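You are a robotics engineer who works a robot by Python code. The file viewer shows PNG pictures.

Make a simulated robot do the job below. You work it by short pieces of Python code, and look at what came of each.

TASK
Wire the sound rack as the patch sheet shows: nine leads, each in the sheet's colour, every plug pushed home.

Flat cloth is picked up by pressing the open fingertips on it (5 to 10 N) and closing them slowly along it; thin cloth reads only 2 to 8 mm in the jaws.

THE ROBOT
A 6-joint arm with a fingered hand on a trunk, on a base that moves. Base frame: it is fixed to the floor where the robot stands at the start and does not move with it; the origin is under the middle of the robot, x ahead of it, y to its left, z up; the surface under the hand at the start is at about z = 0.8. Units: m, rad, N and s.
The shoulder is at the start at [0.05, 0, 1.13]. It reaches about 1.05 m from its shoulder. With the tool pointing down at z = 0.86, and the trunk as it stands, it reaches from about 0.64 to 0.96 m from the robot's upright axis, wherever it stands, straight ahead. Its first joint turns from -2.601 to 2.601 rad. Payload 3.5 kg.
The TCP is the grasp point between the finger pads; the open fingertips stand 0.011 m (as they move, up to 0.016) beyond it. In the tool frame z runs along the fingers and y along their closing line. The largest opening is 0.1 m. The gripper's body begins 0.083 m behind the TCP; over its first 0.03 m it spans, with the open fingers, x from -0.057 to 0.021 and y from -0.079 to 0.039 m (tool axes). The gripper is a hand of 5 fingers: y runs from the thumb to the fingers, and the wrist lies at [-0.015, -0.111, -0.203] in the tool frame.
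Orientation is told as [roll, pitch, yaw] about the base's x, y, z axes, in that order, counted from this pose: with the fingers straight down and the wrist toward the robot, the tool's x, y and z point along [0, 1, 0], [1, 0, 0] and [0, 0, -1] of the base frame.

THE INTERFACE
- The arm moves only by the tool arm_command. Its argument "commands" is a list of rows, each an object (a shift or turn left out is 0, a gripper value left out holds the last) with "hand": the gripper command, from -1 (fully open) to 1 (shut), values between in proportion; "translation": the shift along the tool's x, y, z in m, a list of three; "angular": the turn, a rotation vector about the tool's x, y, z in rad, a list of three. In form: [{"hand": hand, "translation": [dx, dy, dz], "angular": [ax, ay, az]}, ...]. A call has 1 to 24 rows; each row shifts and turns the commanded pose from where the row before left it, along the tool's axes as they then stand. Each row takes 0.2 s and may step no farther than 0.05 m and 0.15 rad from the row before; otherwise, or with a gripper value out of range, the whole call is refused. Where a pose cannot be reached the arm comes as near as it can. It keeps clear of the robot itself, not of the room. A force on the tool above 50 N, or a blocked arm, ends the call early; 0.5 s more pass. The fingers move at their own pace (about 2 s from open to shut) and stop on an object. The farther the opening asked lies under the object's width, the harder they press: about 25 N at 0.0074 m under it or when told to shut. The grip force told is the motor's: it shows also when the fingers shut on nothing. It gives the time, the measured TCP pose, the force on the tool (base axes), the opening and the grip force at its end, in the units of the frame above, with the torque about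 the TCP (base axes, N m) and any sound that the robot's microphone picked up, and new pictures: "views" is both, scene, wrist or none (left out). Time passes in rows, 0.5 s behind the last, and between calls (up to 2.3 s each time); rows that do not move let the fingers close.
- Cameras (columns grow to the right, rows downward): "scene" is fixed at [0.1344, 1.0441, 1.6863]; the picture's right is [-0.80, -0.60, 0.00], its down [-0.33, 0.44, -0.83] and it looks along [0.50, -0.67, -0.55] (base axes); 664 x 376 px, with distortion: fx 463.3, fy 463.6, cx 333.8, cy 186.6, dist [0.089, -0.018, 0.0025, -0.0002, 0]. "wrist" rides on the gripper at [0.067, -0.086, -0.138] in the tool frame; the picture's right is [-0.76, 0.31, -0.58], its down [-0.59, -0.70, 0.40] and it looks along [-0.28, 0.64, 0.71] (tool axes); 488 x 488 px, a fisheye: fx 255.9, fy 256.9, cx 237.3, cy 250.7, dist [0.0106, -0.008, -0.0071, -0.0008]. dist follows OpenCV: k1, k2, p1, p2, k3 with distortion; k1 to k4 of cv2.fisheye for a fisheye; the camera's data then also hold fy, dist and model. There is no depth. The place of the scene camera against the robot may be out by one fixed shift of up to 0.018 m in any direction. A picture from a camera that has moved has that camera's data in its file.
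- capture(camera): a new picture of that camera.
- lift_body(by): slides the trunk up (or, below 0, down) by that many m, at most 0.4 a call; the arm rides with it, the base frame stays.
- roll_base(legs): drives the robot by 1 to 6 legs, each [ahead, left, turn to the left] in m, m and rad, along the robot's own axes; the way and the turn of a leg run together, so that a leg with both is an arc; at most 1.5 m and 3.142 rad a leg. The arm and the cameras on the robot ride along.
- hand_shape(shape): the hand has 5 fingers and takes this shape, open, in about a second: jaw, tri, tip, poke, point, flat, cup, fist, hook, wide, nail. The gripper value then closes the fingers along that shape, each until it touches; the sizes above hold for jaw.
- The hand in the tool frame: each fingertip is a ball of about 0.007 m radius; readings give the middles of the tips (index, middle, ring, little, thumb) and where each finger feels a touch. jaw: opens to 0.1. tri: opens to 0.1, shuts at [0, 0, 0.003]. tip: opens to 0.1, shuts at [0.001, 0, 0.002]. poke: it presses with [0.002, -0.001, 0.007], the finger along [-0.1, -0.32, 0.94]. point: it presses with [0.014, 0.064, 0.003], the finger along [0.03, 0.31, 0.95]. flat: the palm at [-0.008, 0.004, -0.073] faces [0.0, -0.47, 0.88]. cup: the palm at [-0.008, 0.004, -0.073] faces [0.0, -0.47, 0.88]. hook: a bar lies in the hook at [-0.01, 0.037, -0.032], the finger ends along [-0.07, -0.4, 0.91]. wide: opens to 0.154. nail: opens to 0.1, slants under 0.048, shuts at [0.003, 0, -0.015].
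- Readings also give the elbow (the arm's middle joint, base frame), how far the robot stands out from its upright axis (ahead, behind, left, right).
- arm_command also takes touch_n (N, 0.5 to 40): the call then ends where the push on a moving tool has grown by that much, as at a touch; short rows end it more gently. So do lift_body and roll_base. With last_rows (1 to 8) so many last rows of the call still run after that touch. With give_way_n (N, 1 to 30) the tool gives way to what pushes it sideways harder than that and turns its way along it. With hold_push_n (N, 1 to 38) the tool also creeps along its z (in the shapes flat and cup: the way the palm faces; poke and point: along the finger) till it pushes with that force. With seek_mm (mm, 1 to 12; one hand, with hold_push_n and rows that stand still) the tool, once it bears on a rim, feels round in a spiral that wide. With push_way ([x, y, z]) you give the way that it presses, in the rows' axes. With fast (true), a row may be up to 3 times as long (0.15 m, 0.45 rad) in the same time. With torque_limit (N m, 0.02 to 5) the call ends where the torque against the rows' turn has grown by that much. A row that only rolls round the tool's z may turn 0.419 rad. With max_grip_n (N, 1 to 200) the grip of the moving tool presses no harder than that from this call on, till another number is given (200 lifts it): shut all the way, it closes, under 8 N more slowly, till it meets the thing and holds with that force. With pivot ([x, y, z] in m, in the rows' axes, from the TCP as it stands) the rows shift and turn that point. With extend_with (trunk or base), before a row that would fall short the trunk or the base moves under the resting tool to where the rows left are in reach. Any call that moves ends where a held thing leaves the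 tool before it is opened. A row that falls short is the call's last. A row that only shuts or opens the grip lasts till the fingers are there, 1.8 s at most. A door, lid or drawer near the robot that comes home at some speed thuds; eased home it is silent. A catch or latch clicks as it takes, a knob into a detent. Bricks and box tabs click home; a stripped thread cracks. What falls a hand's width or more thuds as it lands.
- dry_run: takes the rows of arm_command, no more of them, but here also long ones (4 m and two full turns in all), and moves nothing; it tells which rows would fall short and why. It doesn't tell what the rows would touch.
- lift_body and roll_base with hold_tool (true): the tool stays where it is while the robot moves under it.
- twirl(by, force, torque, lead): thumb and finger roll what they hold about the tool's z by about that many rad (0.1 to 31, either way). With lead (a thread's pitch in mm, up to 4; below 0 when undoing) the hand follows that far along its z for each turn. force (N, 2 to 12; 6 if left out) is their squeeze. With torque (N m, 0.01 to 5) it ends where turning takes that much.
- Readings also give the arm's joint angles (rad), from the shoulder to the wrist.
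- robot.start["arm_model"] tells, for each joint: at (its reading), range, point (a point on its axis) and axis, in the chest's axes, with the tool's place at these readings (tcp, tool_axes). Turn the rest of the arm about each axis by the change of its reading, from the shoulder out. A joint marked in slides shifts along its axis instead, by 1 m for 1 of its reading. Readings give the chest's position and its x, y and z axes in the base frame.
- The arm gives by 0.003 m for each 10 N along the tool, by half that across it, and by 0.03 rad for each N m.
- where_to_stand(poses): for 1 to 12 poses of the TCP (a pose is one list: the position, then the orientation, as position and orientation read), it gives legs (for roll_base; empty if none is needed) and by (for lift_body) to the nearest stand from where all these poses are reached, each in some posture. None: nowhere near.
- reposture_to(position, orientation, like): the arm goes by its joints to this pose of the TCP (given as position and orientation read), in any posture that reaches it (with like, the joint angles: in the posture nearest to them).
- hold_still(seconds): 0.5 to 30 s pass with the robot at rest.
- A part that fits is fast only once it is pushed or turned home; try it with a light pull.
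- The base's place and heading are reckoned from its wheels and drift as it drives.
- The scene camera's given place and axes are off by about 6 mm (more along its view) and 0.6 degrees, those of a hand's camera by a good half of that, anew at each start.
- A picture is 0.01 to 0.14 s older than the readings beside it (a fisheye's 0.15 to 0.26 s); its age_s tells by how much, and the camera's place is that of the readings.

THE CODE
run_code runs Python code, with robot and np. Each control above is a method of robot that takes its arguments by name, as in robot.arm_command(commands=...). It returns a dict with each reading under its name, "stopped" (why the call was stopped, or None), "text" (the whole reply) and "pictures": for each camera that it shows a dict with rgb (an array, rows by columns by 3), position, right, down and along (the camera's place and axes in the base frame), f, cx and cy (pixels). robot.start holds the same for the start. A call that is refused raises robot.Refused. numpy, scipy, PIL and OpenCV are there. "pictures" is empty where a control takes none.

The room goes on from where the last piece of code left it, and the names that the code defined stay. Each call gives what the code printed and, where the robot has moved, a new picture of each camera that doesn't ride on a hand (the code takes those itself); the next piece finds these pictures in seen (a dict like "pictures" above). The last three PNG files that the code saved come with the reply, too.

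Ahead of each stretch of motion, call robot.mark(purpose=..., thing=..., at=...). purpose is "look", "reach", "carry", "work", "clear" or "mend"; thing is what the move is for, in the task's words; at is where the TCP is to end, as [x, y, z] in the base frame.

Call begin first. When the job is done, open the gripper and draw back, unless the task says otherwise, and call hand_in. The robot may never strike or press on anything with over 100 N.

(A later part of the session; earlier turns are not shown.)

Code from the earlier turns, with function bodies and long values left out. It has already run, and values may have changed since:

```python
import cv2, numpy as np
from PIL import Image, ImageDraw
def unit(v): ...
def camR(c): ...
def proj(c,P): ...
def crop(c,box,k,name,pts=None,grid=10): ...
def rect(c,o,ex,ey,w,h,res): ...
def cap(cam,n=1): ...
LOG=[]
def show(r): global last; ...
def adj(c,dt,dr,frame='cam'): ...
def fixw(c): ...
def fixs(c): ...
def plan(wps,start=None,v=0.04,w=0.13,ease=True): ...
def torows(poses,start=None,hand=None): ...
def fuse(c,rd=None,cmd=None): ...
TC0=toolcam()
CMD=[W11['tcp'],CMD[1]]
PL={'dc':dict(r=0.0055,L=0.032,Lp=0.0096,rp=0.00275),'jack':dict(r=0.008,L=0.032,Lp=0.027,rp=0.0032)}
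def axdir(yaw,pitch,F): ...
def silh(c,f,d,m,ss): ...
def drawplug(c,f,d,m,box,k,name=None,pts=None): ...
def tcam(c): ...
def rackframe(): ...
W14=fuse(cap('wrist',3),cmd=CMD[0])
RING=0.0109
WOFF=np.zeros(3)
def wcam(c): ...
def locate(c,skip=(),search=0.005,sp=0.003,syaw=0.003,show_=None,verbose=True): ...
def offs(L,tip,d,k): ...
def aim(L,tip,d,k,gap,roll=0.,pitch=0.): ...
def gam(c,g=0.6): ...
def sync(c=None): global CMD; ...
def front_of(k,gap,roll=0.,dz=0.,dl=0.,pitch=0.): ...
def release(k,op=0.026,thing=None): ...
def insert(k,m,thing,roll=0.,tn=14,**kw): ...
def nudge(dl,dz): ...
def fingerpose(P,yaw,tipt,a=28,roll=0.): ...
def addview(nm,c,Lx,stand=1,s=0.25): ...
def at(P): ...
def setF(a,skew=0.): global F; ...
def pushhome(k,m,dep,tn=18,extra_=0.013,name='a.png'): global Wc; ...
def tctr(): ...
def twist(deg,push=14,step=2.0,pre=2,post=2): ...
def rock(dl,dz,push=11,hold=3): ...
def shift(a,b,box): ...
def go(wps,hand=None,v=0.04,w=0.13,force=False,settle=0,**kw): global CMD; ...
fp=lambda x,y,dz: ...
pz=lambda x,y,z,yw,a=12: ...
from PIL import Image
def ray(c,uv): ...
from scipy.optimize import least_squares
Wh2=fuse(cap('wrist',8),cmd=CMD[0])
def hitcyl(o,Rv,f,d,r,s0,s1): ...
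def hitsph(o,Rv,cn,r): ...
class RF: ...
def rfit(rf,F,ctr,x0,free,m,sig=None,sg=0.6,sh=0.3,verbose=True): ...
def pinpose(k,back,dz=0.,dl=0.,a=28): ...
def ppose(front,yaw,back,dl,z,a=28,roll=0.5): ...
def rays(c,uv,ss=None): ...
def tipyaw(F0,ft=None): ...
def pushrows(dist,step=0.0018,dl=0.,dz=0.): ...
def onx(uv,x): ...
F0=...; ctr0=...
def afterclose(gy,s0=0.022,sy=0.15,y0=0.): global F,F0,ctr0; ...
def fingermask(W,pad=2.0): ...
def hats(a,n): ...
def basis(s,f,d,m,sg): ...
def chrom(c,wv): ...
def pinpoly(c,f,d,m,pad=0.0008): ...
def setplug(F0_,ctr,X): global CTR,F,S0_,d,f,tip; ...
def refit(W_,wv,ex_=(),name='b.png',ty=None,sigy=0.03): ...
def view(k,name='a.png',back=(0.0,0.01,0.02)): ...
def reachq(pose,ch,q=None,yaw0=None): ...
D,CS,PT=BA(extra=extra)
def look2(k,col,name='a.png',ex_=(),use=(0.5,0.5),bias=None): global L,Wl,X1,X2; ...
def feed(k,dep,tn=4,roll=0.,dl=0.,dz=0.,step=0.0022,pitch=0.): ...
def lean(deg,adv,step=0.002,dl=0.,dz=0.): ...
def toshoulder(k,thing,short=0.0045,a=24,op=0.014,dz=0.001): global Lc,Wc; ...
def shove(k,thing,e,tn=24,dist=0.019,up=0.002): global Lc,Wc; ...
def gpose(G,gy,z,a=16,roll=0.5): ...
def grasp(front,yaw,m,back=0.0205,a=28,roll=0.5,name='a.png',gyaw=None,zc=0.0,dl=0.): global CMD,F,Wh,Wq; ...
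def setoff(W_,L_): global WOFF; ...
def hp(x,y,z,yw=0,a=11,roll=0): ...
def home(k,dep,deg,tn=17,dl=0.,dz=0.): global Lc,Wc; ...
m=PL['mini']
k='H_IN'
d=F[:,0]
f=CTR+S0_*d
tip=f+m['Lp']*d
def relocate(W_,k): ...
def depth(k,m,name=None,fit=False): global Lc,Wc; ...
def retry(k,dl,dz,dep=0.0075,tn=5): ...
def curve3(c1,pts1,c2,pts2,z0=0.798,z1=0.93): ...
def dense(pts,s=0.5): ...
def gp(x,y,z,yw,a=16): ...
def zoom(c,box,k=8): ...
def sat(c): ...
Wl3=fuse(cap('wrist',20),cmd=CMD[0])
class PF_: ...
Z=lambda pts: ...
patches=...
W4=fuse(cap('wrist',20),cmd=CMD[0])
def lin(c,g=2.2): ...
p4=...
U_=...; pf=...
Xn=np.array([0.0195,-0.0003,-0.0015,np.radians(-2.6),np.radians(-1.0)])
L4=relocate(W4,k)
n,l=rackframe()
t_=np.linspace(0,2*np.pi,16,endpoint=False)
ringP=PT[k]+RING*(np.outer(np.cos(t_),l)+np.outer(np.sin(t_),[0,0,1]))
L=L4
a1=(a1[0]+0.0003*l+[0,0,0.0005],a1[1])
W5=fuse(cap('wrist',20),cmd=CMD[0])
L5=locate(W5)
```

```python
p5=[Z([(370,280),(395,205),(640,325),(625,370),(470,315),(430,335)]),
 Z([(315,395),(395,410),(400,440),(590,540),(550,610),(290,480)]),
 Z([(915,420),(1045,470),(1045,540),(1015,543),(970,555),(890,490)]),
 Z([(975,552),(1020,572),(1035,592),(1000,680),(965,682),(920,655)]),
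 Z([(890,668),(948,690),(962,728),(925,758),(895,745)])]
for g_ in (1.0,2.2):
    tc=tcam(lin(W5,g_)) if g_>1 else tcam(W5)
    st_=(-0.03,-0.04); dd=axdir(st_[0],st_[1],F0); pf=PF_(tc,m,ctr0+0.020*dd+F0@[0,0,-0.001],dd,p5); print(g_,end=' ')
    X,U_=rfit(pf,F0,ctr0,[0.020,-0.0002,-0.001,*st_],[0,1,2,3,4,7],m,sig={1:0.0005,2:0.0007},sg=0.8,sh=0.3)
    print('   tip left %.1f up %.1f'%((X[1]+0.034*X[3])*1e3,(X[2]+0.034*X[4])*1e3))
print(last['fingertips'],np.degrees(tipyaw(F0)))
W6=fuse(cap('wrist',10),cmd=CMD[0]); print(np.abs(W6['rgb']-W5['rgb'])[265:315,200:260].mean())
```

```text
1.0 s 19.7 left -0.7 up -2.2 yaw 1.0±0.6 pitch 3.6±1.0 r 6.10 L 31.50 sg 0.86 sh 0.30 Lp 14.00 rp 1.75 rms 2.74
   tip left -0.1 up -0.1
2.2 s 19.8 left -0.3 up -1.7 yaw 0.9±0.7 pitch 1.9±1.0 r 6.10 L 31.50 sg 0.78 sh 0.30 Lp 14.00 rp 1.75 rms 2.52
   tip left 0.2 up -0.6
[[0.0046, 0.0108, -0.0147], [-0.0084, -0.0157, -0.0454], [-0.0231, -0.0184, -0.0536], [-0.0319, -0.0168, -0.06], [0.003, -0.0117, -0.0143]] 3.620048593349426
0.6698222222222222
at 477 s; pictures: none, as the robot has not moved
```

```python
Xn=np.array([0.0198,-0.0003,-0.0016,np.radians(0.15),np.radians(0.6)])
setplug(F0,ctr0,Xn); L=L5; Wl=W5; e=offs(L,tip,d,k)
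robot.mark(purpose='work',thing='second plug of the orange lead into HEADSETS IN',at=[float(x) for x in front_of(k,-0.014)[0]])
a1=aim(L,tip,d,k,0.0022,pitch=0.0); a2=aim(L,tip,d,k,-0.007,pitch=0.0)
ps=plan([a1],v=0.002,w=0.03,ease=False); ps+=[ps[-1]]+plan([a2],start=a1,v=0.0014,ease=False)
show(robot.arm_command(commands=torows(ps),touch_n=2.2)); sync()
dep=depth(k,m); view(k)
```

```text
pin vs H_IN: gap 2.3 left 1.9 up 1.3 mm; axis yaw 2.7 pitch 1.3 deg
t 478.8 stop: stopped in row 8: the force on the tool changed by as much as was asked; the commanded pose now lies on the row's line, as far along as the tool got | p [0.9754, -0.1162, 0.926] o [0.325, 0.001, -1.547] F [-1.6, -0.6, 1.3] T [0.03, -0.02, 0.0] open 0.0049 grip 6.4 
   q [0.428, 1.447, 0.0, 0.274, 2.588, 0.942, -1.707] chest [0.1654, 0.311, 1.2076]
   >> touch: [[0.0034, 0.0064, -0.0122], -, -, -, [0.0045, -0.0069, -0.0105]]
   >> joints allow a turn about the tool's z of: [0.524, -0.524]
   >> stopped in row 8: the force on the tool changed by as much as was asked; the commanded pose now lies on the row's line, as far along as the tool got
no sockets
pin vs H_IN: gap -0.1 left 0.3 up -0.4 mm; axis yaw -0.1 pitch 0.4 deg
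at 479 s; pictures: scene, a.png
```

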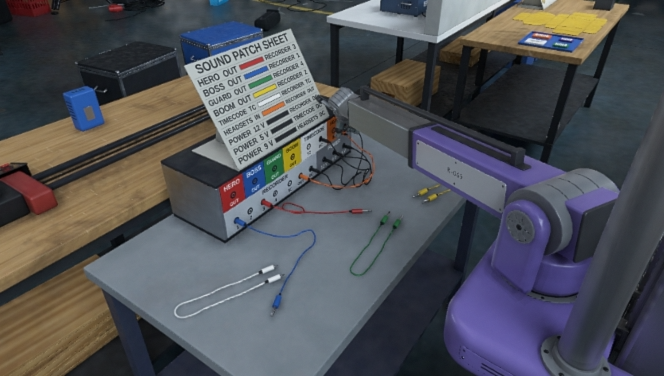

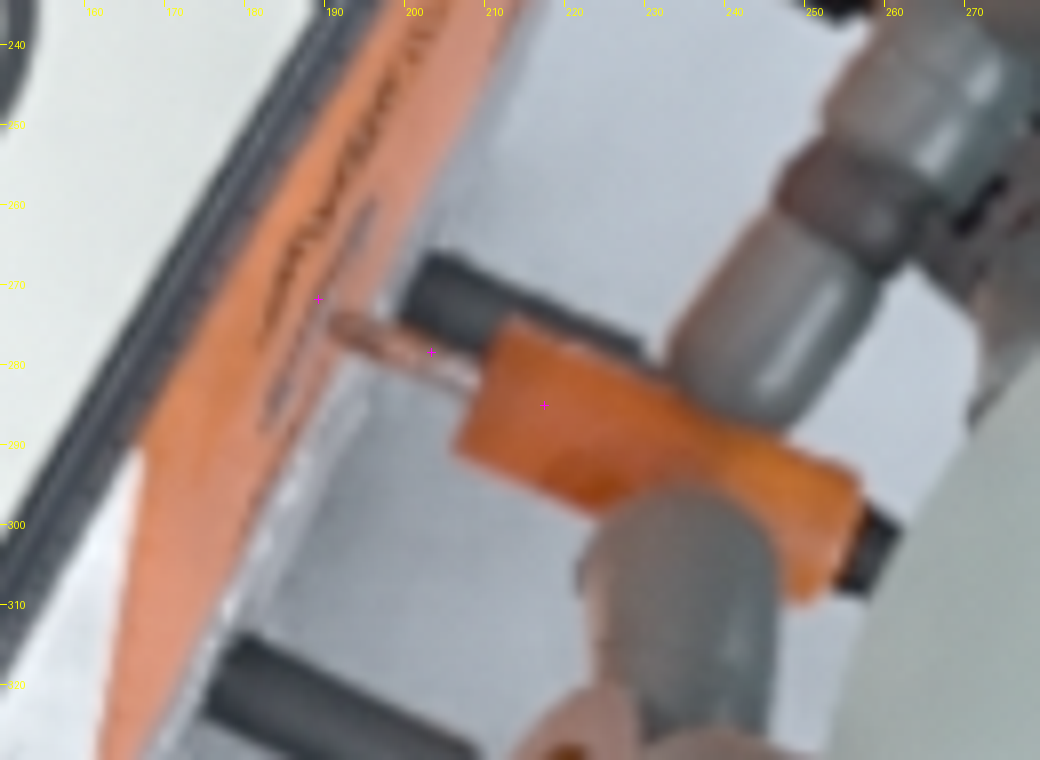

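```python
r=show(robot.hold_still(seconds=1.5))
W7=fuse(cap('wrist',20),cmd=CMD[0])
Image.fromarray(zoom(gam(W7,0.8),(175,255,270,320),12)).save('a.png')
for r_ in LOG[-8:]: print(r_['time'],r_['position'],r_['contact_force'],r_['wrist_torque'],r_.get('mean force'))
```

```text
t 480.3 stop: None | p [0.9756, -0.1162, 0.926] o [0.325, 0.001, -1.547] F [-0.8, -0.4, 0.5] T [0.01, -0.02, 0.0] open 0.0049 grip 4.7 
   q [0.428, 1.447, 0.0, 0.274, 2.588, 0.942, -1.707] chest [0.1655, 0.311, 1.2076]
   >> mean force: [-1.24, 0.14, -0.27]
   >> touch: [[0.003, 0.0062, -0.0134], -, -, -, [0.0026, -0.0056, -0.012]]
464.8 [0.7571, 0.0126, 0.8248] [0.0, 0.5, 0.1] [0.03, 0.03, -0.03] [0.57, 0.03, 0.06]
466.8 [0.7507, 0.0023, 0.794] [-0.8, 0.1, 0.9] [-0.02, 0.01, 0.02] None
468.6 [0.7509, 0.0022, 0.792] [-0.7, -1.2, 1.4] [-0.02, 0.01, 0.01] [0.0, -0.49, 2.17]
473.4 [0.9719, -0.118, 0.9239] [-0.2, 0.2, 0.0] [-0.02, 0.01, 0.02] [-0.04, -0.03, -0.47]
475.4 [0.9751, -0.1168, 0.9253] [0.5, 0.1, 0.3] [0.0, -0.02, 0.03] None
476.7 [0.9736, -0.1174, 0.9273] [0.1, 0.6, 1.7] [0.0, 0.02, -0.01] [-0.44, 0.55, -0.4]
478.8 [0.9754, -0.1162, 0.926] [-1.6, -0.6, 1.3] [0.03, -0.02, 0.0] None
480.3 [0.9756, -0.1162, 0.926] [-0.8, -0.4, 0.5] [0.01, -0.02, 0.0] [-1.24, 0.14, -0.27]
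at 480 s; pictures: scene, a.png
```

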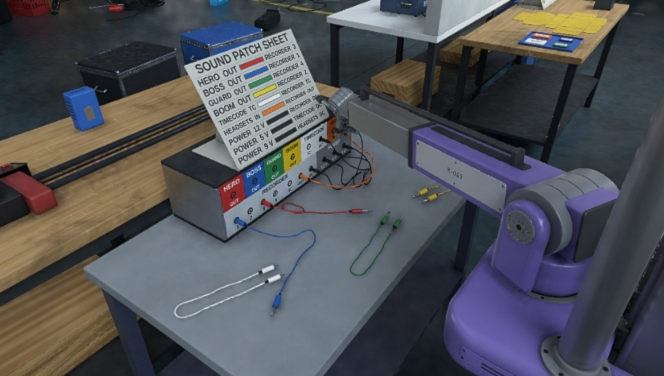

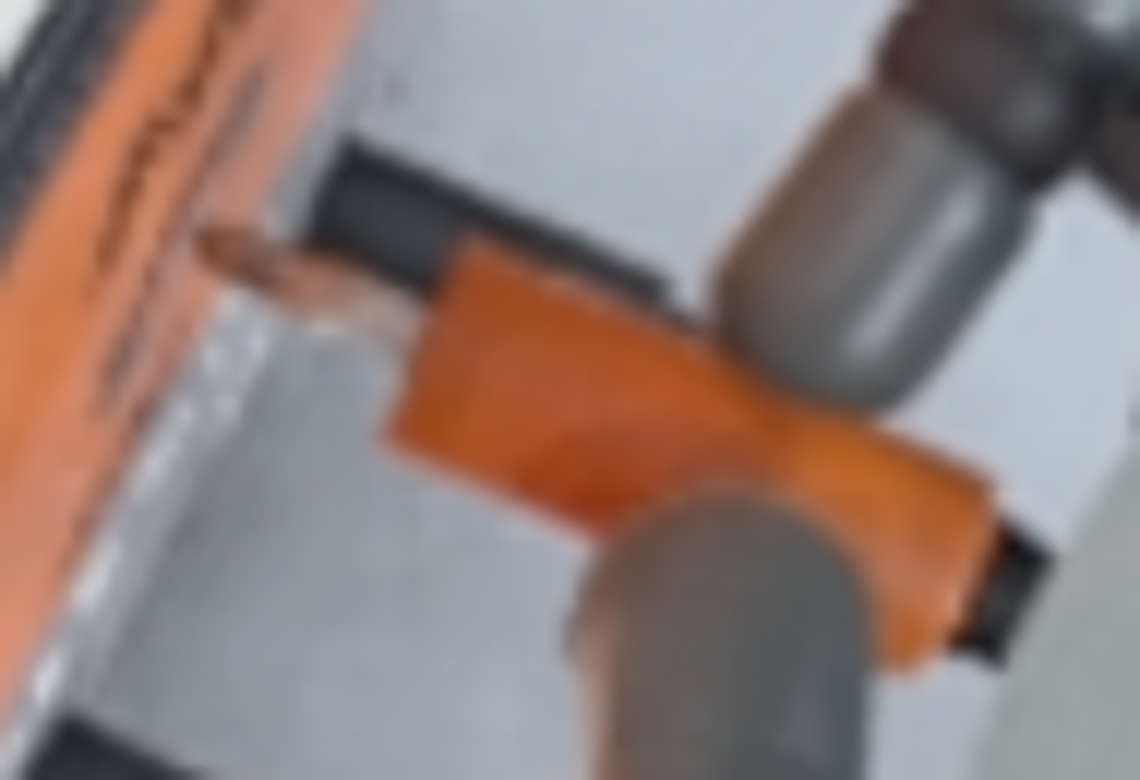

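```python
L7=relocate(W7,k); md=PL['dc']
im=Image.fromarray(np.clip(gam(L7,0.8)['rgb'],0,255).astype(np.uint8)).crop((120,180,320,400)).resize((1000,1100),Image.BICUBIC); dr=ImageDraw.Draw(im)
for kk in ['T_DC','H_DC','Pb','Pc','P12','R_DC','R_OUT']:
    a_,b_=silh(L7,PT[kk],n,md,np.array([0,md['L']])); u=(proj(L7,[a_[0],a_[1],b_[1],b_[0],a_[0]])+0.5-[120,180])*5
    dr.line([tuple(x) for x in u],fill=(0,255,0)); dr.text(tuple(u[0]),kk,fill=(255,255,0))
im.save('a.png'); print(L7['position'],WOFF)
```

```text
no sockets
[ 0.9927 -0.0239  1.0796] [0.0006 0.0056 0.0023]
at 480 s; pictures: a.png
```

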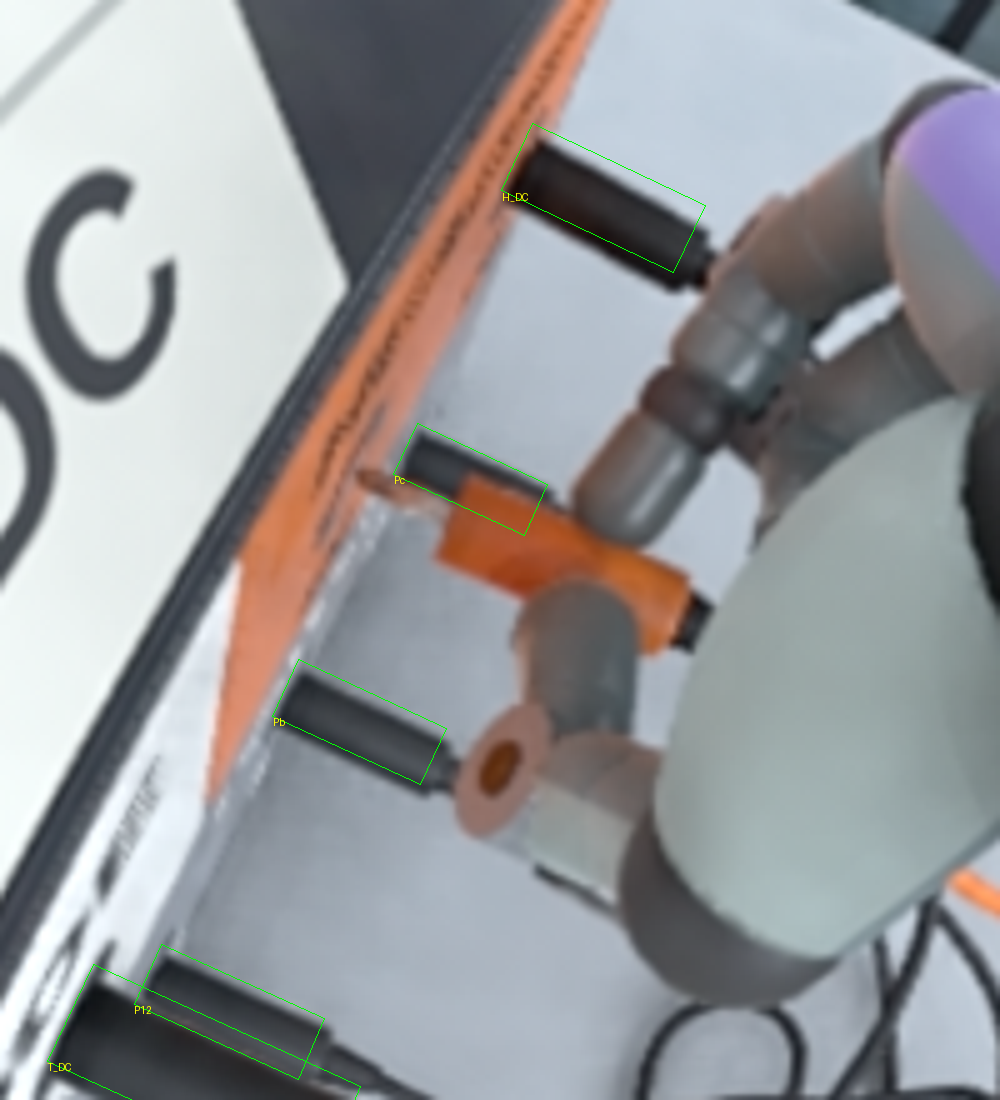

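```python
from scipy.ndimage import map_coordinates
def plugedges(c,kk,md,ss=(0.004,0.006,0.008,0.010),rg=5):
    out=[]
    for side in (0,1):
        P=silh(c,PT[kk],n,md,np.array(ss))[side]; uv=proj(c,P); ax=proj(c,PT[kk]-np.outer(ss,n)); N=(uv-ax)/np.linalg.norm(uv-ax,axis=1,keepdims=True)
        t=np.arange(-rg,rg+0.01,0.1); Y=(np.clip(c['rgb'],0,255)/255)**1.0@[0.3,0.59,0.11]
        pr=np.mean([map_coordinates(Y,[u[1]+t*nn[1],u[0]+t*nn[0]],order=3) for u,nn in zip(uv,N)],0); g=np.gradient(pr); i=g.argmax()
        w=np.clip(g-0.5*g[i],0,None)*(np.abs(t-t[i])<1.5); off=(w*t).sum()/w.sum()
        out.append((uv.mean(0)+off*N.mean(0),N.mean(0),off,g[i]*2550))
    return out
ED={kk:plugedges(L7,kk,md) for kk in ['T_DC','H_DC','Pb','Pc','P12']}
for kk,v in ED.items(): print(kk,[(round(x[2],2),round(x[3])) for x in v])
use=[('T_DC',0),('T_DC',1),('H_DC',0),('H_DC',1),('Pb',0),('Pb',1),('Pc',0),('P12',0)]
def res(x):
    c=adj(L7,x[0]*l+[0,0,x[1]],x[2]*n,'w'); r=[]
    for kk,sd in use:
        P=silh(c,PT[kk],n,dict(md,r=md['r']+x[3]),np.array([0.007]))[sd]; r.append((proj(c,P)[0]-ED[kk][sd][0])@ED[kk][sd][1])
    r.append((proj(c,[PT[k]])[0]-[189.6,274.5])@[-0.45,0.89]*0.5)
    return np.r_[np.array(r)/0.3,x[:2]/0.003,x[2]/0.005,x[3]/0.0003]
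s=least_squares(res,np.zeros(4),x_scale=0.001); print(s.x*1e3,(s.fun[:9]*0.3).round(2),np.sqrt(np.diag(np.linalg.inv(s.jac.T@s.jac)))*1e3)
c=adj(L7,s.x[0]*l+[0,0,s.x[1]],s.x[2]*n,'w'); t_=fixw(TC0); c['R']=camR(c).T@camR(t_); c['tcp']=c['position']-c['R']@t_['position']; L7b=c
offs(L7b,tip,d,k)
p7=[Z([(370,290),(395,215),(640,325),(625,375),(470,320),(430,345)]),
 Z([(320,405),(395,420),(400,450),(590,545),(550,615),(290,490)]),
 Z([(915,420),(1045,470),(1045,540),(1020,543),(970,555),(890,490)]),
 Z([(980,552),(1025,570),(1040,590),(1005,680),(970,682),(925,655)]),
 Z([(890,668),(950,688),(965,726),(928,756),(895,745)])]
for g_ in (1.0,2.2):
    tc=tcam(lin(W7,g_)) if g_>1 else tcam(W7)
    st_=(0.0,-0.02); dd=axdir(st_[0],st_[1],F0); pf=PF_(tc,m,ctr0+0.0195*dd+F0@[0,0,-0.0015],dd,p7); print(g_,end=' ')
    X,U_=rfit(pf,F0,ctr0,[0.0195,-0.0003,-0.0015,*st_],[0,1,2,3,4,7],m,sig={1:0.0005,2:0.0007},sg=0.8,sh=0.3)
    print('   tip left %.1f up %.1f'%((X[1]+0.034*X[3])*1e3,(X[2]+0.034*X[4])*1e3)); offs(L7b,U_[0]+m['Lp']*U_[1],U_[1],k)
```

```text
T_DC [(np.float64(2.41), 34), (np.float64(-3.08), 19)]
H_DC [(np.float64(2.03), 46), (np.float64(-2.38), 48)]
Pb [(np.float64(1.44), 29), (np.float64(-1.83), 27)]
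Pc [(np.float64(0.1), 24), (np.float64(-1.02), 35)]
P12 [(np.float64(-1.75), 8), (np.float64(-1.45), 31)]
[-3.0448  3.2252 13.062  -0.2678] [-0.66 -0.09 -0.16 -0.17 -0.96  0.68  0.33  1.78  0.55] [0.3546 0.4257 2.148  0.0829]
pin vs H_IN: gap -0.2 left -0.9 up 1.7 mm; axis yaw -0.1 pitch 0.4 deg
1.0 s 18.9 left -1.0 up -2.6 yaw 1.1±0.7 pitch 2.0±1.0 r 6.10 L 31.50 sg 0.84 sh 0.30 Lp 14.00 rp 1.75 rms 3.33
   tip left -0.3 up -1.4
pin vs H_IN: gap 0.7 left -1.0 up 1.5 mm; axis yaw 0.8 pitch 1.8 deg
2.2 s 19.1 left -0.7 up -2.3 yaw 0.2±0.5 pitch -0.2±0.8 r 6.10 L 31.50 sg 0.78 sh 0.30 Lp 14.00 rp 1.75 rms 2.87
   tip left -0.6 up -2.4
pin vs H_IN: gap 0.5 left -1.3 up 0.5 mm; axis yaw -0.0 pitch -0.4 deg
at 480 s; pictures: none, as the robot has not moved
```

```python
use=[('T_DC',0),('T_DC',1),('H_DC',0),('H_DC',1),('Pb',0),('Pb',1),('Pc',1),('P12',1)]
s=least_squares(res,np.zeros(4),x_scale=0.001); print(s.x*1e3,(s.fun[:9]*0.3).round(2),np.sqrt(np.diag(np.linalg.inv(s.jac.T@s.jac)))*1e3)
c=adj(L7,s.x[0]*l+[0,0,s.x[1]],s.x[2]*n,'w'); t_=fixw(TC0); c['R']=camR(c).T@camR(t_); c['tcp']=c['position']-c['R']@t_['position']; L7b=c
offs(L7b,tip,d,k); offs(L7b,U_[0]+m['Lp']*U_[1],U_[1],k)
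print(L7['position']-wcam(W7)['position'], L7b['position']-wcam(W7)['position'])
print(W7['tcp'],last['position'],CMD[0])
```

```text
[-1.8651  1.4302  3.3293 -0.0917] [ 0.02  0.12 -0.07  0.22 -0.04  0.2  -0.44 -0.09  0.31] [0.3431 0.4235 2.1096 0.0793]
pin vs H_IN: gap -0.2 left -1.1 up 0.7 mm; axis yaw -0.1 pitch 0.4 deg
pin vs H_IN: gap 0.5 left -1.5 up -0.5 mm; axis yaw -0.0 pitch -0.4 deg
[ 0.0004  0.0004 -0.    ] [ 0.0004 -0.0014  0.0014]
[ 0.9761 -0.1167  0.9264] [0.9756, -0.1162, 0.926] [ 0.9759 -0.1167  0.9264]
at 480 s; pictures: none, as the robot has not moved
```

```python
def camfit(W_,L0,use,md_=None,ring=None,verbose=True):
    """camera refitted from the plugs that are home: use = [(name,side,type)]"""
    n,l=rackframe(); E={}
    for kk,sd,ty in use:
        if kk not in E: E[kk]=plugedges(L0,kk,PL[ty])
    def res(x):
        c=adj(L0,x[0]*l+[0,0,x[1]],x[2]*n,'w'); r=[]
        for kk,sd,ty in use:
            P=silh(c,PT[kk],n,dict(PL[ty],r=PL[ty]['r']+x[3]),np.array([0.007]))[sd]; r.append((proj(c,P)[0]-E[kk][sd][0])@E[kk][sd][1])
        return np.r_[np.array(r)/0.3,x[:2]/0.003,x[2]/0.004,x[3]/0.0003]
    s=least_squares(res,np.zeros(4),x_scale=0.001,loss='soft_l1')
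    if verbose: print('camfit left %.1f up %.1f mm roll %.1f mrad'%tuple(s.x[:3]*1e3),(s.fun[:len(use)]*0.3).round(2))
    c=adj(L0,s.x[0]*l+[0,0,s.x[1]],s.x[2]*n,'w'); t_=fixw(TC0); c['R']=camR(c).T@camR(t_); c['tcp']=c['position']-c['R']@t_['position']; return c
useH=[(a_,b_,'dc') for a_,b_ in use]
robot.mark(purpose='mend',thing='second plug of the orange lead: line it up with HEADSETS IN',at=[float(x) for x in CMD[0]+0.0016*l])
p,R=CMD; o=0.0016*l+[0,0,0.0012]
go([(p-0.0015*n,R),(p-0.0015*n+o,R)],v=0.002,settle=2)
W8=fuse(cap('wrist',20),cmd=CMD[0]); L8=camfit(W8,relocate(W8,k),useH)
for g_ in (1.0,2.2):
    tc=tcam(lin(W8,g_)) if g_>1 else tcam(W8)
    st_=(0.0,-0.02); dd=axdir(st_[0],st_[1],F0); pf=PF_(tc,m,ctr0+0.0195*dd+F0@[0,0,-0.0015],dd,p7); print(g_,end=' ')
    X,U_=rfit(pf,F0,ctr0,[0.0195,-0.0003,-0.0015,*st_],[0,1,2,3,4,7],m,sig={1:0.0005,2:0.0007},sg=0.8,sh=0.3)
    print('   tip left %.1f up %.1f'%((X[1]+0.034*X[3])*1e3,(X[2]+0.034*X[4])*1e3)); offs(L8,U_[0]+m['Lp']*U_[1],U_[1],k)
setplug(F0,ctr0,X)
drawplug(gam(L8,0.8),L8['tcp']+L8['R']@f,L8['R']@d,m,(170,250,270,320),11,'a.png',proj(L8,np.r_[ringP,[PT[k]]]))
```

```text
t 481.3 stop: None | p [0.9753, -0.1153, 0.9273] o [0.325, 0.001, -1.547] F [-0.6, 0.2, 0.3] T [-0.01, 0.0, -0.01] open 0.0049 grip 4.3 
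   q [0.426, 1.449, 0.0, 0.272, 2.588, 0.944, -1.707] chest [0.1656, 0.311, 1.2076]
   >> mean force: [0.01, 0.25, -0.23]
   >> touch: [[0.0034, 0.0054, -0.0132], -, -, -, [0.0028, -0.0067, -0.0121]]
   >> joints allow a turn about the tool's z of: [0.524, -0.524]
no sockets
camfit left -1.5 up 1.4 mm roll 4.8 mrad [ 0.07  0.14 -0.04  0.09 -0.04  0.02 -0.5  -0.06]
1.0 s 19.2 left -0.6 up -2.0 yaw -0.1±0.6 pitch 0.8±0.9 r 6.10 L 31.50 sg 0.87 sh 0.30 Lp 14.00 rp 1.75 rms 3.13
   tip left -0.6 up -1.5
pin vs H_IN: gap 1.7 left 0.3 up 1.5 mm; axis yaw -0.4 pitch 0.6 deg
2.2 s 19.4 left -0.5 up -2.0 yaw 0.9±0.6 pitch 1.4±0.9 r 6.10 L 31.50 sg 0.76 sh 0.30 Lp 14.00 rp 1.75 rms 3.18
   tip left 0.1 up -1.1
pin vs H_IN: gap 1.5 left 1.0 up 1.9 mm; axis yaw 0.7 pitch 1.2 deg
at 481 s; pictures: scene, a.png
```

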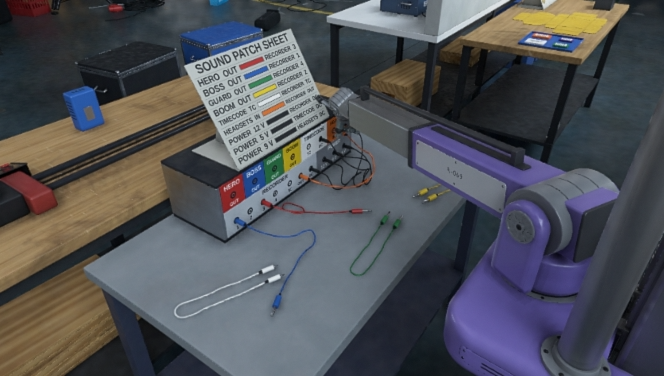

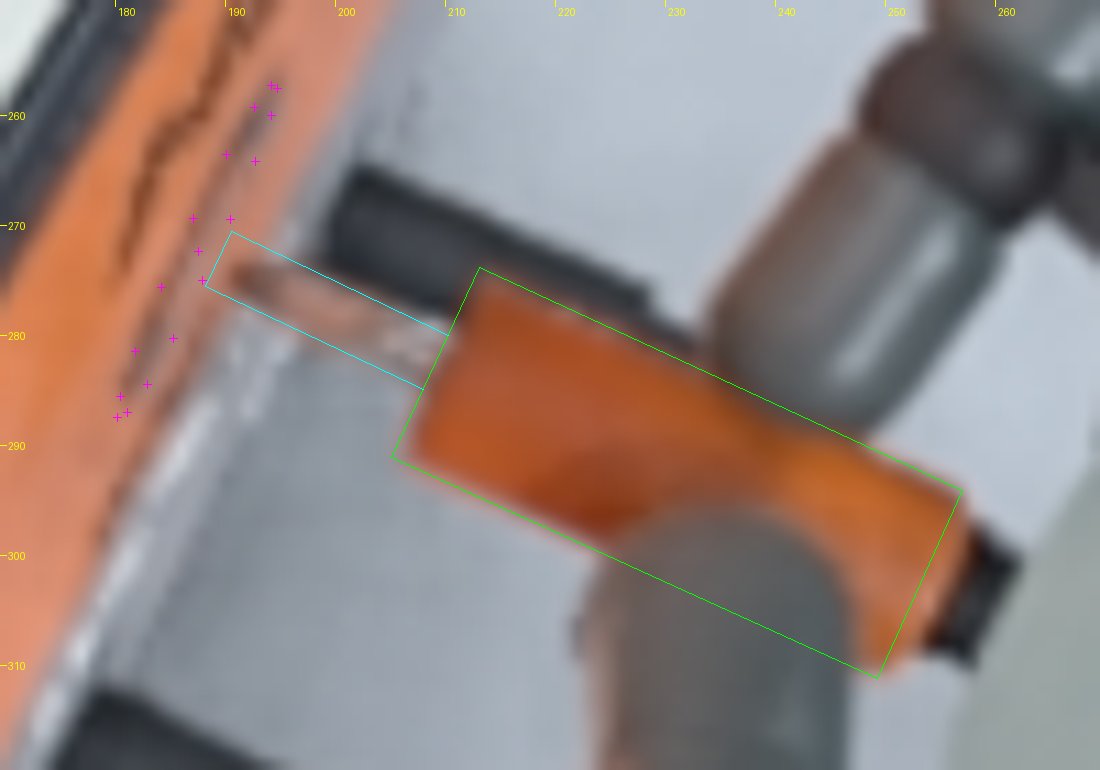

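```python
L=L8; Wl=W8
robot.mark(purpose='work',thing='second plug of the orange lead into HEADSETS IN',at=[float(x) for x in CMD[0]+0.015*n])
show(robot.arm_command(commands=pushrows(0.0095,0.0014,dz=-0.0002),touch_n=2.5)); sync()
dep=depth(k,m); view(k)
```

```text
t 482.6 stop: stopped in row 4: the force on the tool changed by as much as was asked; the commanded pose now lies on the row's line, as far along as the tool got | p [0.9757, -0.1138, 0.9286] o [0.325, 0.001, -1.547] F [-1.4, 0.0, 0.9] T [0.01, -0.03, -0.02] open 0.0049 grip 6.1 
   q [0.426, 1.449, 0.0, 0.274, 2.588, 0.946, -1.707] chest [0.1655, 0.311, 1.2076]
   >> touch: [[0.0029, 0.0063, -0.0127], -, -, -, [0.0031, -0.0059, -0.0115]]
   >> joints allow a turn about the tool's z of: [0.524, -0.524]
   >> stopped in row 4: the force on the tool changed by as much as was asked; the commanded pose now lies on the row's line, as far along as the tool got
no sockets
pin vs H_IN: gap 0.1 left 0.5 up 3.2 mm; axis yaw 0.6 pitch 1.2 deg
at 483 s; pictures: scene, a.png
```

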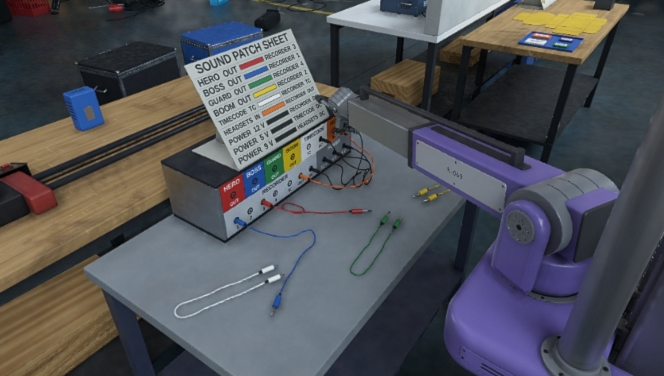

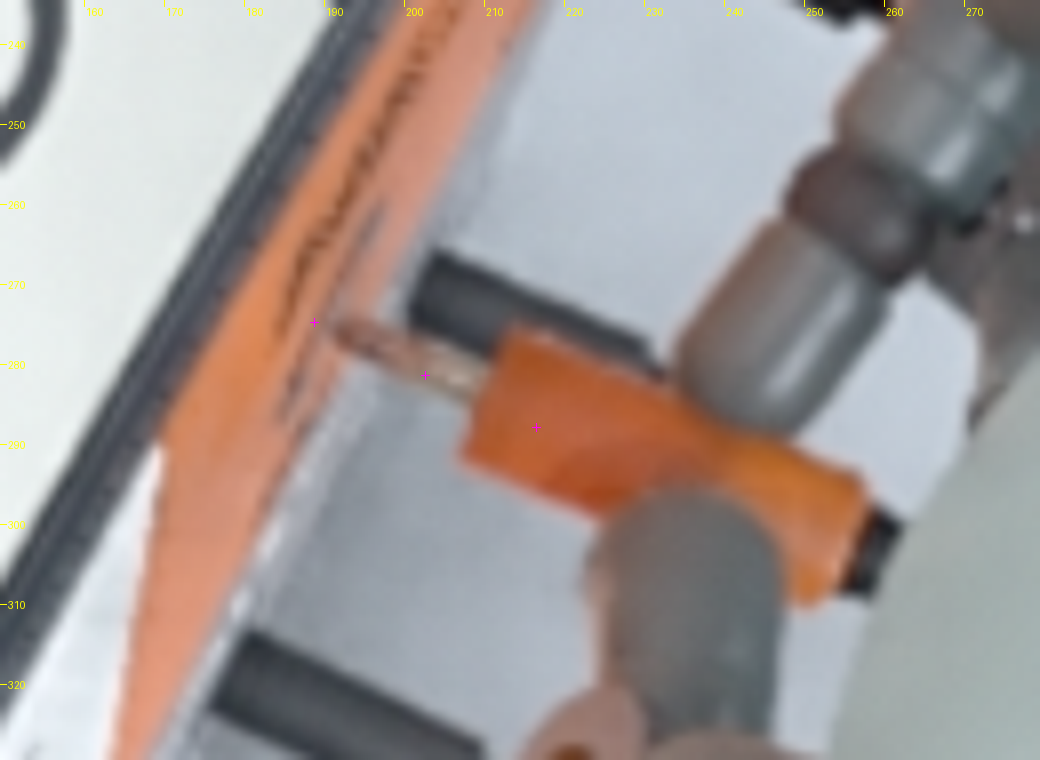

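```python
for r_ in LOG[157:170]: print(r_['time'],r_['position'],r_['orientation'],r_['contact_force'],r_['opening'],r_['finger_force'],(r_['stopped'] or '')[:22], 'snap' in r_['text'])
print('earlier try at H_IN')
for r_ in LOG[183:200]: print(r_['time'],r_['position'],r_['orientation'],r_['contact_force'],r_['opening'],r_['finger_force'],(r_['stopped'] or '')[:22])
W9=fuse(cap('wrist',20),cmd=CMD[0]); L9=camfit(W9,relocate(W9,k),useH)
for g_ in (1.0,2.2):
    tc=tcam(lin(W9,g_)) if g_>1 else tcam(W9)
    st_=(0.0,-0.02); dd=axdir(st_[0],st_[1],F0); pf=PF_(tc,m,ctr0+0.0185*dd+F0@[0,0,-0.002],dd,[np.array(x)+[0.6,0.2] for x in p7]); print(g_,end=' ')
    X,U_=rfit(pf,F0,ctr0,[0.0185,-0.0003,-0.002,*st_],[0,1,2,3,4,7],m,sig={1:0.0005,2:0.0007},sg=0.8,sh=0.3)
    offs(L9,U_[0]+m['Lp']*U_[1],U_[1],k)
box=(172,252,222,297)
Image.fromarray(np.hstack([zoom(gam(W_,0.9),box,9) for W_ in (W7,W8,W9)])).save('a.png')
```

```text
331.2 [0.8512, 0.0087, 0.7933] [0.346, 0.03, -2.985] [1.0, -0.3, 1.7] 0.0102 2.8  False
332.0 [0.8511, 0.0088, 0.7932] [0.346, 0.03, -2.985] [-0.1, 0.6, 2.5] 0.0094 6.7  False
335.6 [0.8718, 0.2457, 0.8537] [0.354, -0.004, -1.574] [0.7, 0.1, -0.5] 0.0085 11.3  False
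337.4 [0.9409, 0.2571, 0.838] [0.351, -0.005, -1.558] [-0.4, -0.4, -0.3] 0.0085 11.3  False
339.8 [0.962, 0.2586, 0.838] [0.356, 0.005, -1.528] [-2.8, -0.2, 0.0] 0.0081 24.5  False
341.0 [0.9688, 0.2575, 0.8379] [0.494, 0.0, -1.527] [-6.0, -1.6, -0.6] 0.0078 24.9  False
343.6 [0.985, 0.2599, 0.8398] [0.5, -0.001, -1.531] [-20.7, 0.2, 0.1] 0.0082 24.7  True
345.2 [0.9867, 0.2585, 0.8383] [0.494, -0.001, -1.526] [-1.1, 0.8, 0.9] 0.0256 0.2  False
347.8 [0.8998, 0.3926, 0.8344] [0.419, 0.003, -1.475] [-0.3, -1.2, -0.8] 0.0246 0.1  False
350.4 [0.9188, 0.3941, 0.7963] [0.404, 0.013, -1.493] [0.3, -0.2, 0.6] 0.0246 0.1  False
353.2 [0.9188, 0.3957, 0.7929] [0.407, 0.013, -1.493] [0.2, 1.2, 2.5] 0.0057 4.8  False
353.9 [0.9189, 0.3958, 0.7931] [0.407, 0.013, -1.493] [-1.2, 0.5, 2.5] 0.0052 12.1  False
358.6 [0.9577, 0.0768, 0.8372] [0.403, 0.0, -1.546] [0.2, 1.1, -0.2] 0.003 10.7  False
earlier try at H_IN
391.1 [0.7148, 0.5177, 0.7925] [0.277, 0.003, 0.18] [0.2, 0.4, 2.5] 0.0108 5.2 
391.9 [0.7143, 0.5176, 0.7926] [0.277, 0.003, 0.18] [-0.2, -0.3, 2.8] 0.0089 12.2 
395.7 [0.8548, 0.335, 0.9185] [0.279, 0.006, -1.573] [-0.6, -0.2, -0.2] 0.0074 11.0 
402.2 [0.8548, 0.3263, 0.9184] [0.277, 0.003, -1.578] [-0.1, 0.5, -0.5] 0.0074 10.8 
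404.8 [0.86, 0.2958, 0.7999] [0.192, 0.002, -1.611] [-0.2, 0.2, -0.3] 0.0074 10.6 
407.8 [0.86, 0.3927, 0.801] [0.192, 0.002, -1.611] [-0.4, 0.0, 0.5] 0.0075 11.0 
410.4 [0.9386, 0.3576, 0.8361] [0.262, -0.002, -1.573] [0.7, -0.5, -0.4] 0.0075 11.5 
413.0 [0.9551, 0.3624, 0.8366] [0.268, 0.001, -1.604] [1.8, 0.2, 0.6] 0.0064 19.0 stopped in row 8: the 
416.4 [0.9783, 0.3631, 0.839] [0.374, 0.007, -1.604] [-16.1, 2.2, 1.2] 0.0061 24.9 
419.7 [0.9823, 0.3633, 0.8372] [0.371, 0.007, -1.601] [-0.7, 0.4, 1.0] 0.0242 0.1 
421.9 [0.859, 0.3953, 0.8343] [0.347, 0.005, -1.088] [-0.6, 0.2, 0.4] 0.0233 0.1 
424.3 [0.8725, 0.4034, 0.7947] [0.35, 0.004, -1.054] [1.3, -1.1, 2.7] 0.0234 0.0 
426.8 [0.8731, 0.4036, 0.7936] [0.35, 0.004, -1.054] [-1.1, 0.9, 2.3] 0.0052 5.2 
427.4 [0.8732, 0.4034, 0.7936] [0.35, 0.004, -1.054] [-0.4, 0.5, 2.1] 0.0046 9.8 
430.7 [0.8177, 0.1115, 0.9741] [0.351, 0.006, -1.468] [-0.1, -0.4, 0.1] 0.0028 6.4 
434.3 [0.9665, -0.1169, 0.9234] [0.35, -0.004, -1.573] [0.2, 0.5, 0.2] 0.002 7.6 
436.3 [0.9722, -0.1162, 0.9261] [0.266, 0.008, -1.553] [-1.5, 0.0, -0.1] 0.0016 12.0 stopped in row 7: the 
no sockets
camfit left -0.3 up -0.8 mm roll 3.9 mrad [ 0.07  0.11 -0.04  0.05 -0.04  0.05 -0.52 -0.01]
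1.0 s 18.8 left -0.9 up -2.5 yaw 2.0±0.9 pitch 2.5±1.4 r 6.10 L 31.50 sg 0.85 sh 0.30 Lp 14.00 rp 1.75 rms 3.31
pin vs H_IN: gap 0.7 left 1.0 up 2.2 mm; axis yaw 1.7 pitch 2.3 deg
2.2 s 18.8 left -0.9 up -2.6 yaw 1.3±0.7 pitch 0.5±1.0 r 6.10 L 31.50 sg 0.76 sh 0.30 Lp 14.00 rp 1.75 rms 2.65
pin vs H_IN: gap 0.7 left 0.6 up 0.9 mm; axis yaw 1.0 pitch 0.2 deg
at 483 s; pictures: a.png
```

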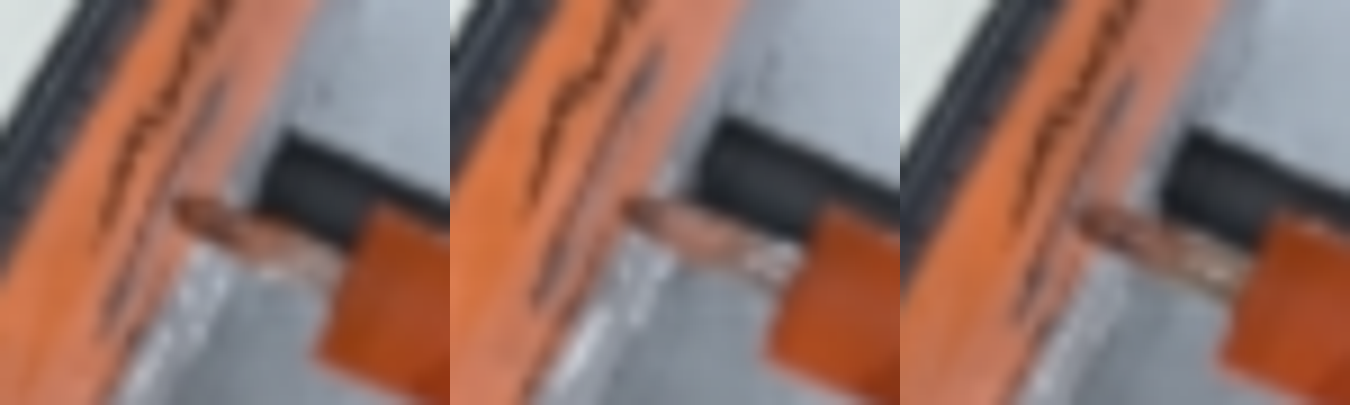

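```python
for r_ in LOG[169:180]: print(r_['time'],r_['position'],r_['orientation'],r_['contact_force'],r_['opening'],r_['finger_force'],(r_['stopped'] or '')[:22], 'snap' in r_['text'])
for r_ in LOG[199:203]: print(r_['time'],r_['position'],r_['orientation'],r_['contact_force'],r_['opening'],r_['finger_force'],(r_['stopped'] or '')[:22])
cands=[]
for nm,v in list(globals().items()):
    vs=v.items() if isinstance(v,dict) and 'rgb' not in v else enumerate(v) if isinstance(v,list) else [(None,v)]
    for kk,c in vs:
        if isinstance(c,dict) and 'rgb' in c and 'position' in c and np.shape(c['rgb'])[:2]==(488,488):
            for s_ in ('H_IN','T_TC','R_TC','R_OUT'):
                vv=PT[s_]-c['position']; dist=np.linalg.norm(vv)
                if vv@c['along']>0.3*dist: cands.append((vv@n/dist**2,nm,kk,s_,dist))
cands.sort(key=lambda x:-x[0]); print(cands[:15])
```

```text
358.6 [0.9577, 0.0768, 0.8372] [0.403, 0.0, -1.546] [0.2, 1.1, -0.2] 0.003 10.7  False
360.8 [0.9719, 0.0766, 0.8354] [0.397, -0.005, -1.557] [-0.9, 1.7, -0.1] 0.0023 18.6 stopped in row 8: the  False
362.5 [0.9756, 0.0763, 0.8389] [0.461, -0.005, -1.554] [-6.5, 2.8, -1.7] 0.0017 25.1  False
365.6 [0.9886, 0.0782, 0.8428] [0.502, -0.006, -1.56] [-4.2, 3.1, 2.5] 0.0018 25.3 stopped in row 12: the False
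367.3 [0.9881, 0.0766, 0.8416] [0.5, -0.006, -1.562] [-0.1, 0.2, 1.0] 0.0149 0.0  False
369.1 [0.9642, 0.0795, 0.8356] [0.413, 0.003, -1.542] [-0.2, 0.5, -0.2] 0.0136 0.0  False
372.5 [0.9705, 0.0767, 0.8381] [0.415, 0.004, -1.554] [-7.7, -1.0, -0.4] 0.0006 19.7 stopped in row 11: the True
373.9 [0.972, 0.0784, 0.8394] [0.416, 0.002, -1.545] [0.4, 0.4, -0.6] 0.0241 0.1  False
378.0 [0.6673, 0.4914, 0.8364] [0.282, 0.0, 0.176] [0.4, -0.7, 0.2] 0.0241 0.0  False
380.3 [0.676, 0.501, 0.7973] [0.276, 0.011, 0.178] [-0.3, 0.0, -0.2] 0.0241 0.0  False
381.9 [0.6448, 0.4938, 0.7971] [0.276, 0.009, 0.178] [0.3, -0.6, 0.2] 0.0241 0.0  False
436.3 [0.9722, -0.1162, 0.9261] [0.266, 0.008, -1.553] [-1.5, 0.0, -0.1] 0.0016 12.0 stopped in row 7: the 
438.5 [0.9828, -0.1176, 0.9287] [0.266, 0.008, -1.553] [0.1, -0.6, -0.9] 0.0 13.5 
441.1 [0.8412, -0.0584, 0.9217] [0.343, 0.006, -1.574] [0.1, -0.5, -0.9] 0.0233 0.0 
443.4 [0.8796, -0.0408, 0.8723] [0.272, 0.002, -2.307] [-0.3, 0.2, 0.6] 0.0199 0.1 
[(np.float64(10.667419627981733), 'Wh2', None, 'H_IN', np.float64(0.07970195173938473)), (np.float64(9.280235960339203), 'CS', 'G3', 'T_TC', np.float64(0.06495122586675885)), (np.float64(9.192935692468733), 'W15', None, 'T_TC', np.float64(0.06449958110611131)), (np.float64(8.60885883112819), 'CS', 'G2', 'H_IN', np.float64(0.08022470737035131)), (np.float64(8.485153333837589), 'W14', None, 'T_TC', np.float64(0.10121648475041967)), (np.float64(8.406172900650757), 'CS', 'W14', 'T_TC', np.float64(0.10173284271200872)), (np.float64(7.507070622851013), 'L2', None, 'T_TC', np.float64(0.06354867861048738)), (np.float64(7.446693928422305), 'W16', None, 'T_TC', np.float64(0.06099357385418346)), (np.float64(6.811574255406001), 'La', None, 'T_TC', np.float64(0.0623087902517383)), (np.float64(5.403830604471714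), 'Lb', None, 'T_TC', np.float64(0.059902234114725464)), (np.float64(5.297154968330482), 'Wd', None, 'T_TC', np.float64(0.059111934859335365)), (np.float64(4.915778147207459), 'Lg', None, 'T_TC', np.float64(0.10028264664843088)), (np.float64(4.821863498628641), 'We', None, 'T_TC', np.float64(0.0591160759055945)), (np.float64(4.7833304441642035), 'Wa', None, 'T_TC', np.float64(0.19089238059452668)), (np.float64(4.659672513051085), 'Wb', None, 'T_TC', np.float64(0.19410819065058624))]
at 483 s; pictures: none, as the robot has not moved
```

```python
ims=[]
for c,s_ in ((Wh2,'H_IN'),(CS['G2'],'H_IN'),(CS['G3'],'T_TC'),(W14,'T_TC')):
    cc=fixw(c) if 'fixed' not in c else c
    im=rect(cc,PT[s_]+0.02*l+[0,0,0.02],-l,(0,0,-1),0.04,0.04,0.0001); im=Image.fromarray(np.clip(255*(np.clip(im,0,255)/255)**0.7,0,255).astype(np.uint8)); dr=ImageDraw.Draw(im)
    for i in range(0,401,20): dr.line([(i,0),(i,8)],fill=(255,255,0)); dr.line([(0,i),(8,i)],fill=(255,255,0))
    ims.append(np.array(im))
Image.fromarray(np.vstack([np.hstack(ims[:2]),np.hstack(ims[2:])])).save('a.png')
```

```text
at 483 s; pictures: a.png
```

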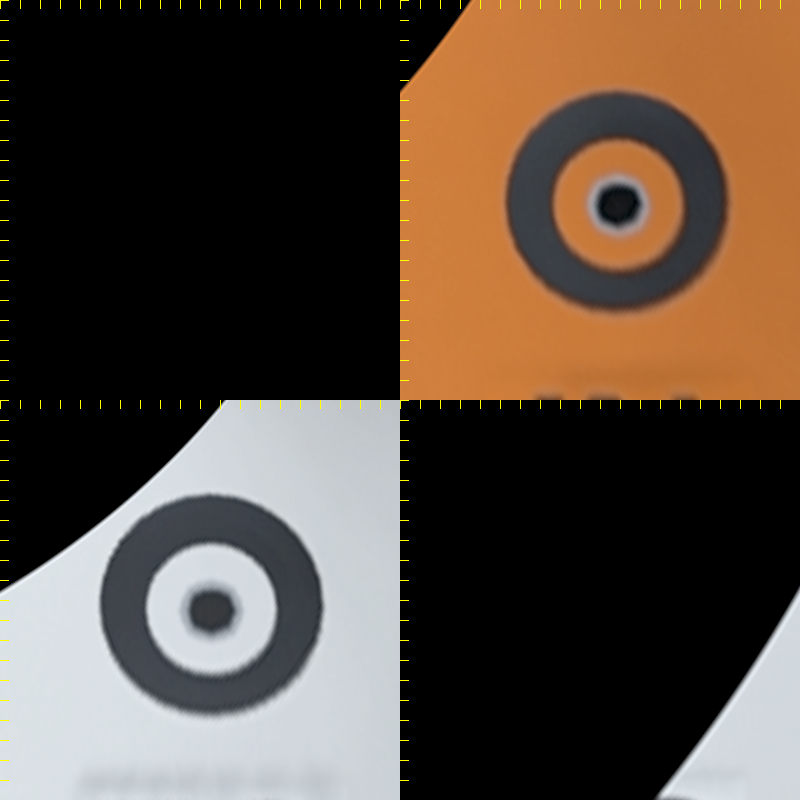

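```python
L=L9; Wl=W9; setplug(F0,ctr0,X)
rows=pushrows(0.0012,0.0006,dl=-0.0002,dz=-0.0004)+pushrows(0.005,0.001)
show(robot.arm_command(commands=rows+[{},{}],touch_n=3.5)); sync()
dep=depth(k,m); view(k)
```

```text
t 484.2 stop: stopped in row 5: the force on the tool changed by as much as was asked; the commanded pose now lies on the row's line, as far along as the tool got | p [0.9775, -0.114, 0.9277] o [0.325, 0.001, -1.547] F [-1.4, 0.1, 0.9] T [-0.02, 0.03, -0.01] open 0.004 grip 10.5 
   q [0.424, 1.449, 0.0, 0.274, 2.588, 0.946, -1.705] chest [0.1654, 0.311, 1.2076]
   >> touch: [[0.0035, 0.005, -0.0128], -, -, -, [0.0027, -0.0059, -0.01]]
   >> joints allow a turn about the tool's z of: [0.524, -0.524]
   >> stopped in row 5: the force on the tool changed by as much as was asked; the commanded pose now lies on the row's line, as far along as the tool got
no sockets
pin vs H_IN: gap -1.7 left 0.9 up 0.1 mm; axis yaw 1.1 pitch 0.2 deg
at 484 s; pictures: scene, a.png
```

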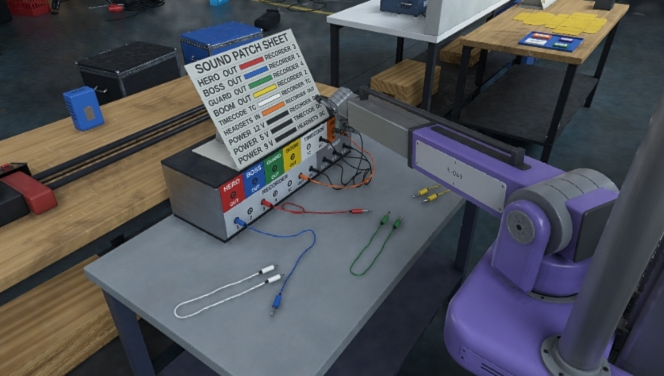

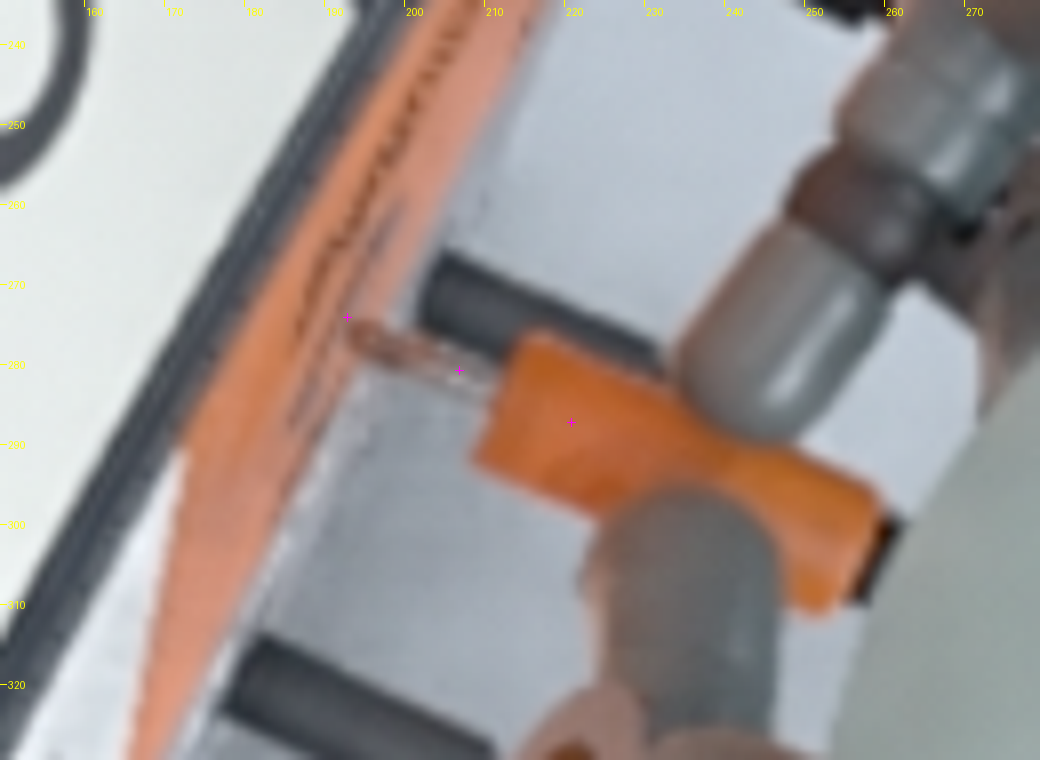

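```python
S1=fixs(cap('scene',30))
W10=fuse(cap('wrist',30),cmd=CMD[0]); L10=camfit(W10,relocate(W10,k),useH)
P_=[PT[k],L10['tcp']+L10['R']@f,L10['tcp']+L10['R']@(f-m['L']*d),PT['T_TC'],PT['H_DC']]
u=proj(S1,P_); print(u)
crop(gam(S1,0.8),(300,95,380,160),13,'a.png',u)
Image.fromarray(zoom(gam(W10,0.9),(178,255,270,320),12)).save('b.png')
```

```text
no sockets
camfit left -0.6 up 1.4 mm roll 4.4 mrad [ 0.08  0.16 -0.04  0.05 -0.05  0.11 -0.43 -0.13]
[[333.1371 129.8408]
 [335.9416 130.5906]
 [343.5881 133.0239]
 [308.1427 145.9268]
 [343.6257 123.0808]]
at 484 s; pictures: a.png, b.png
```

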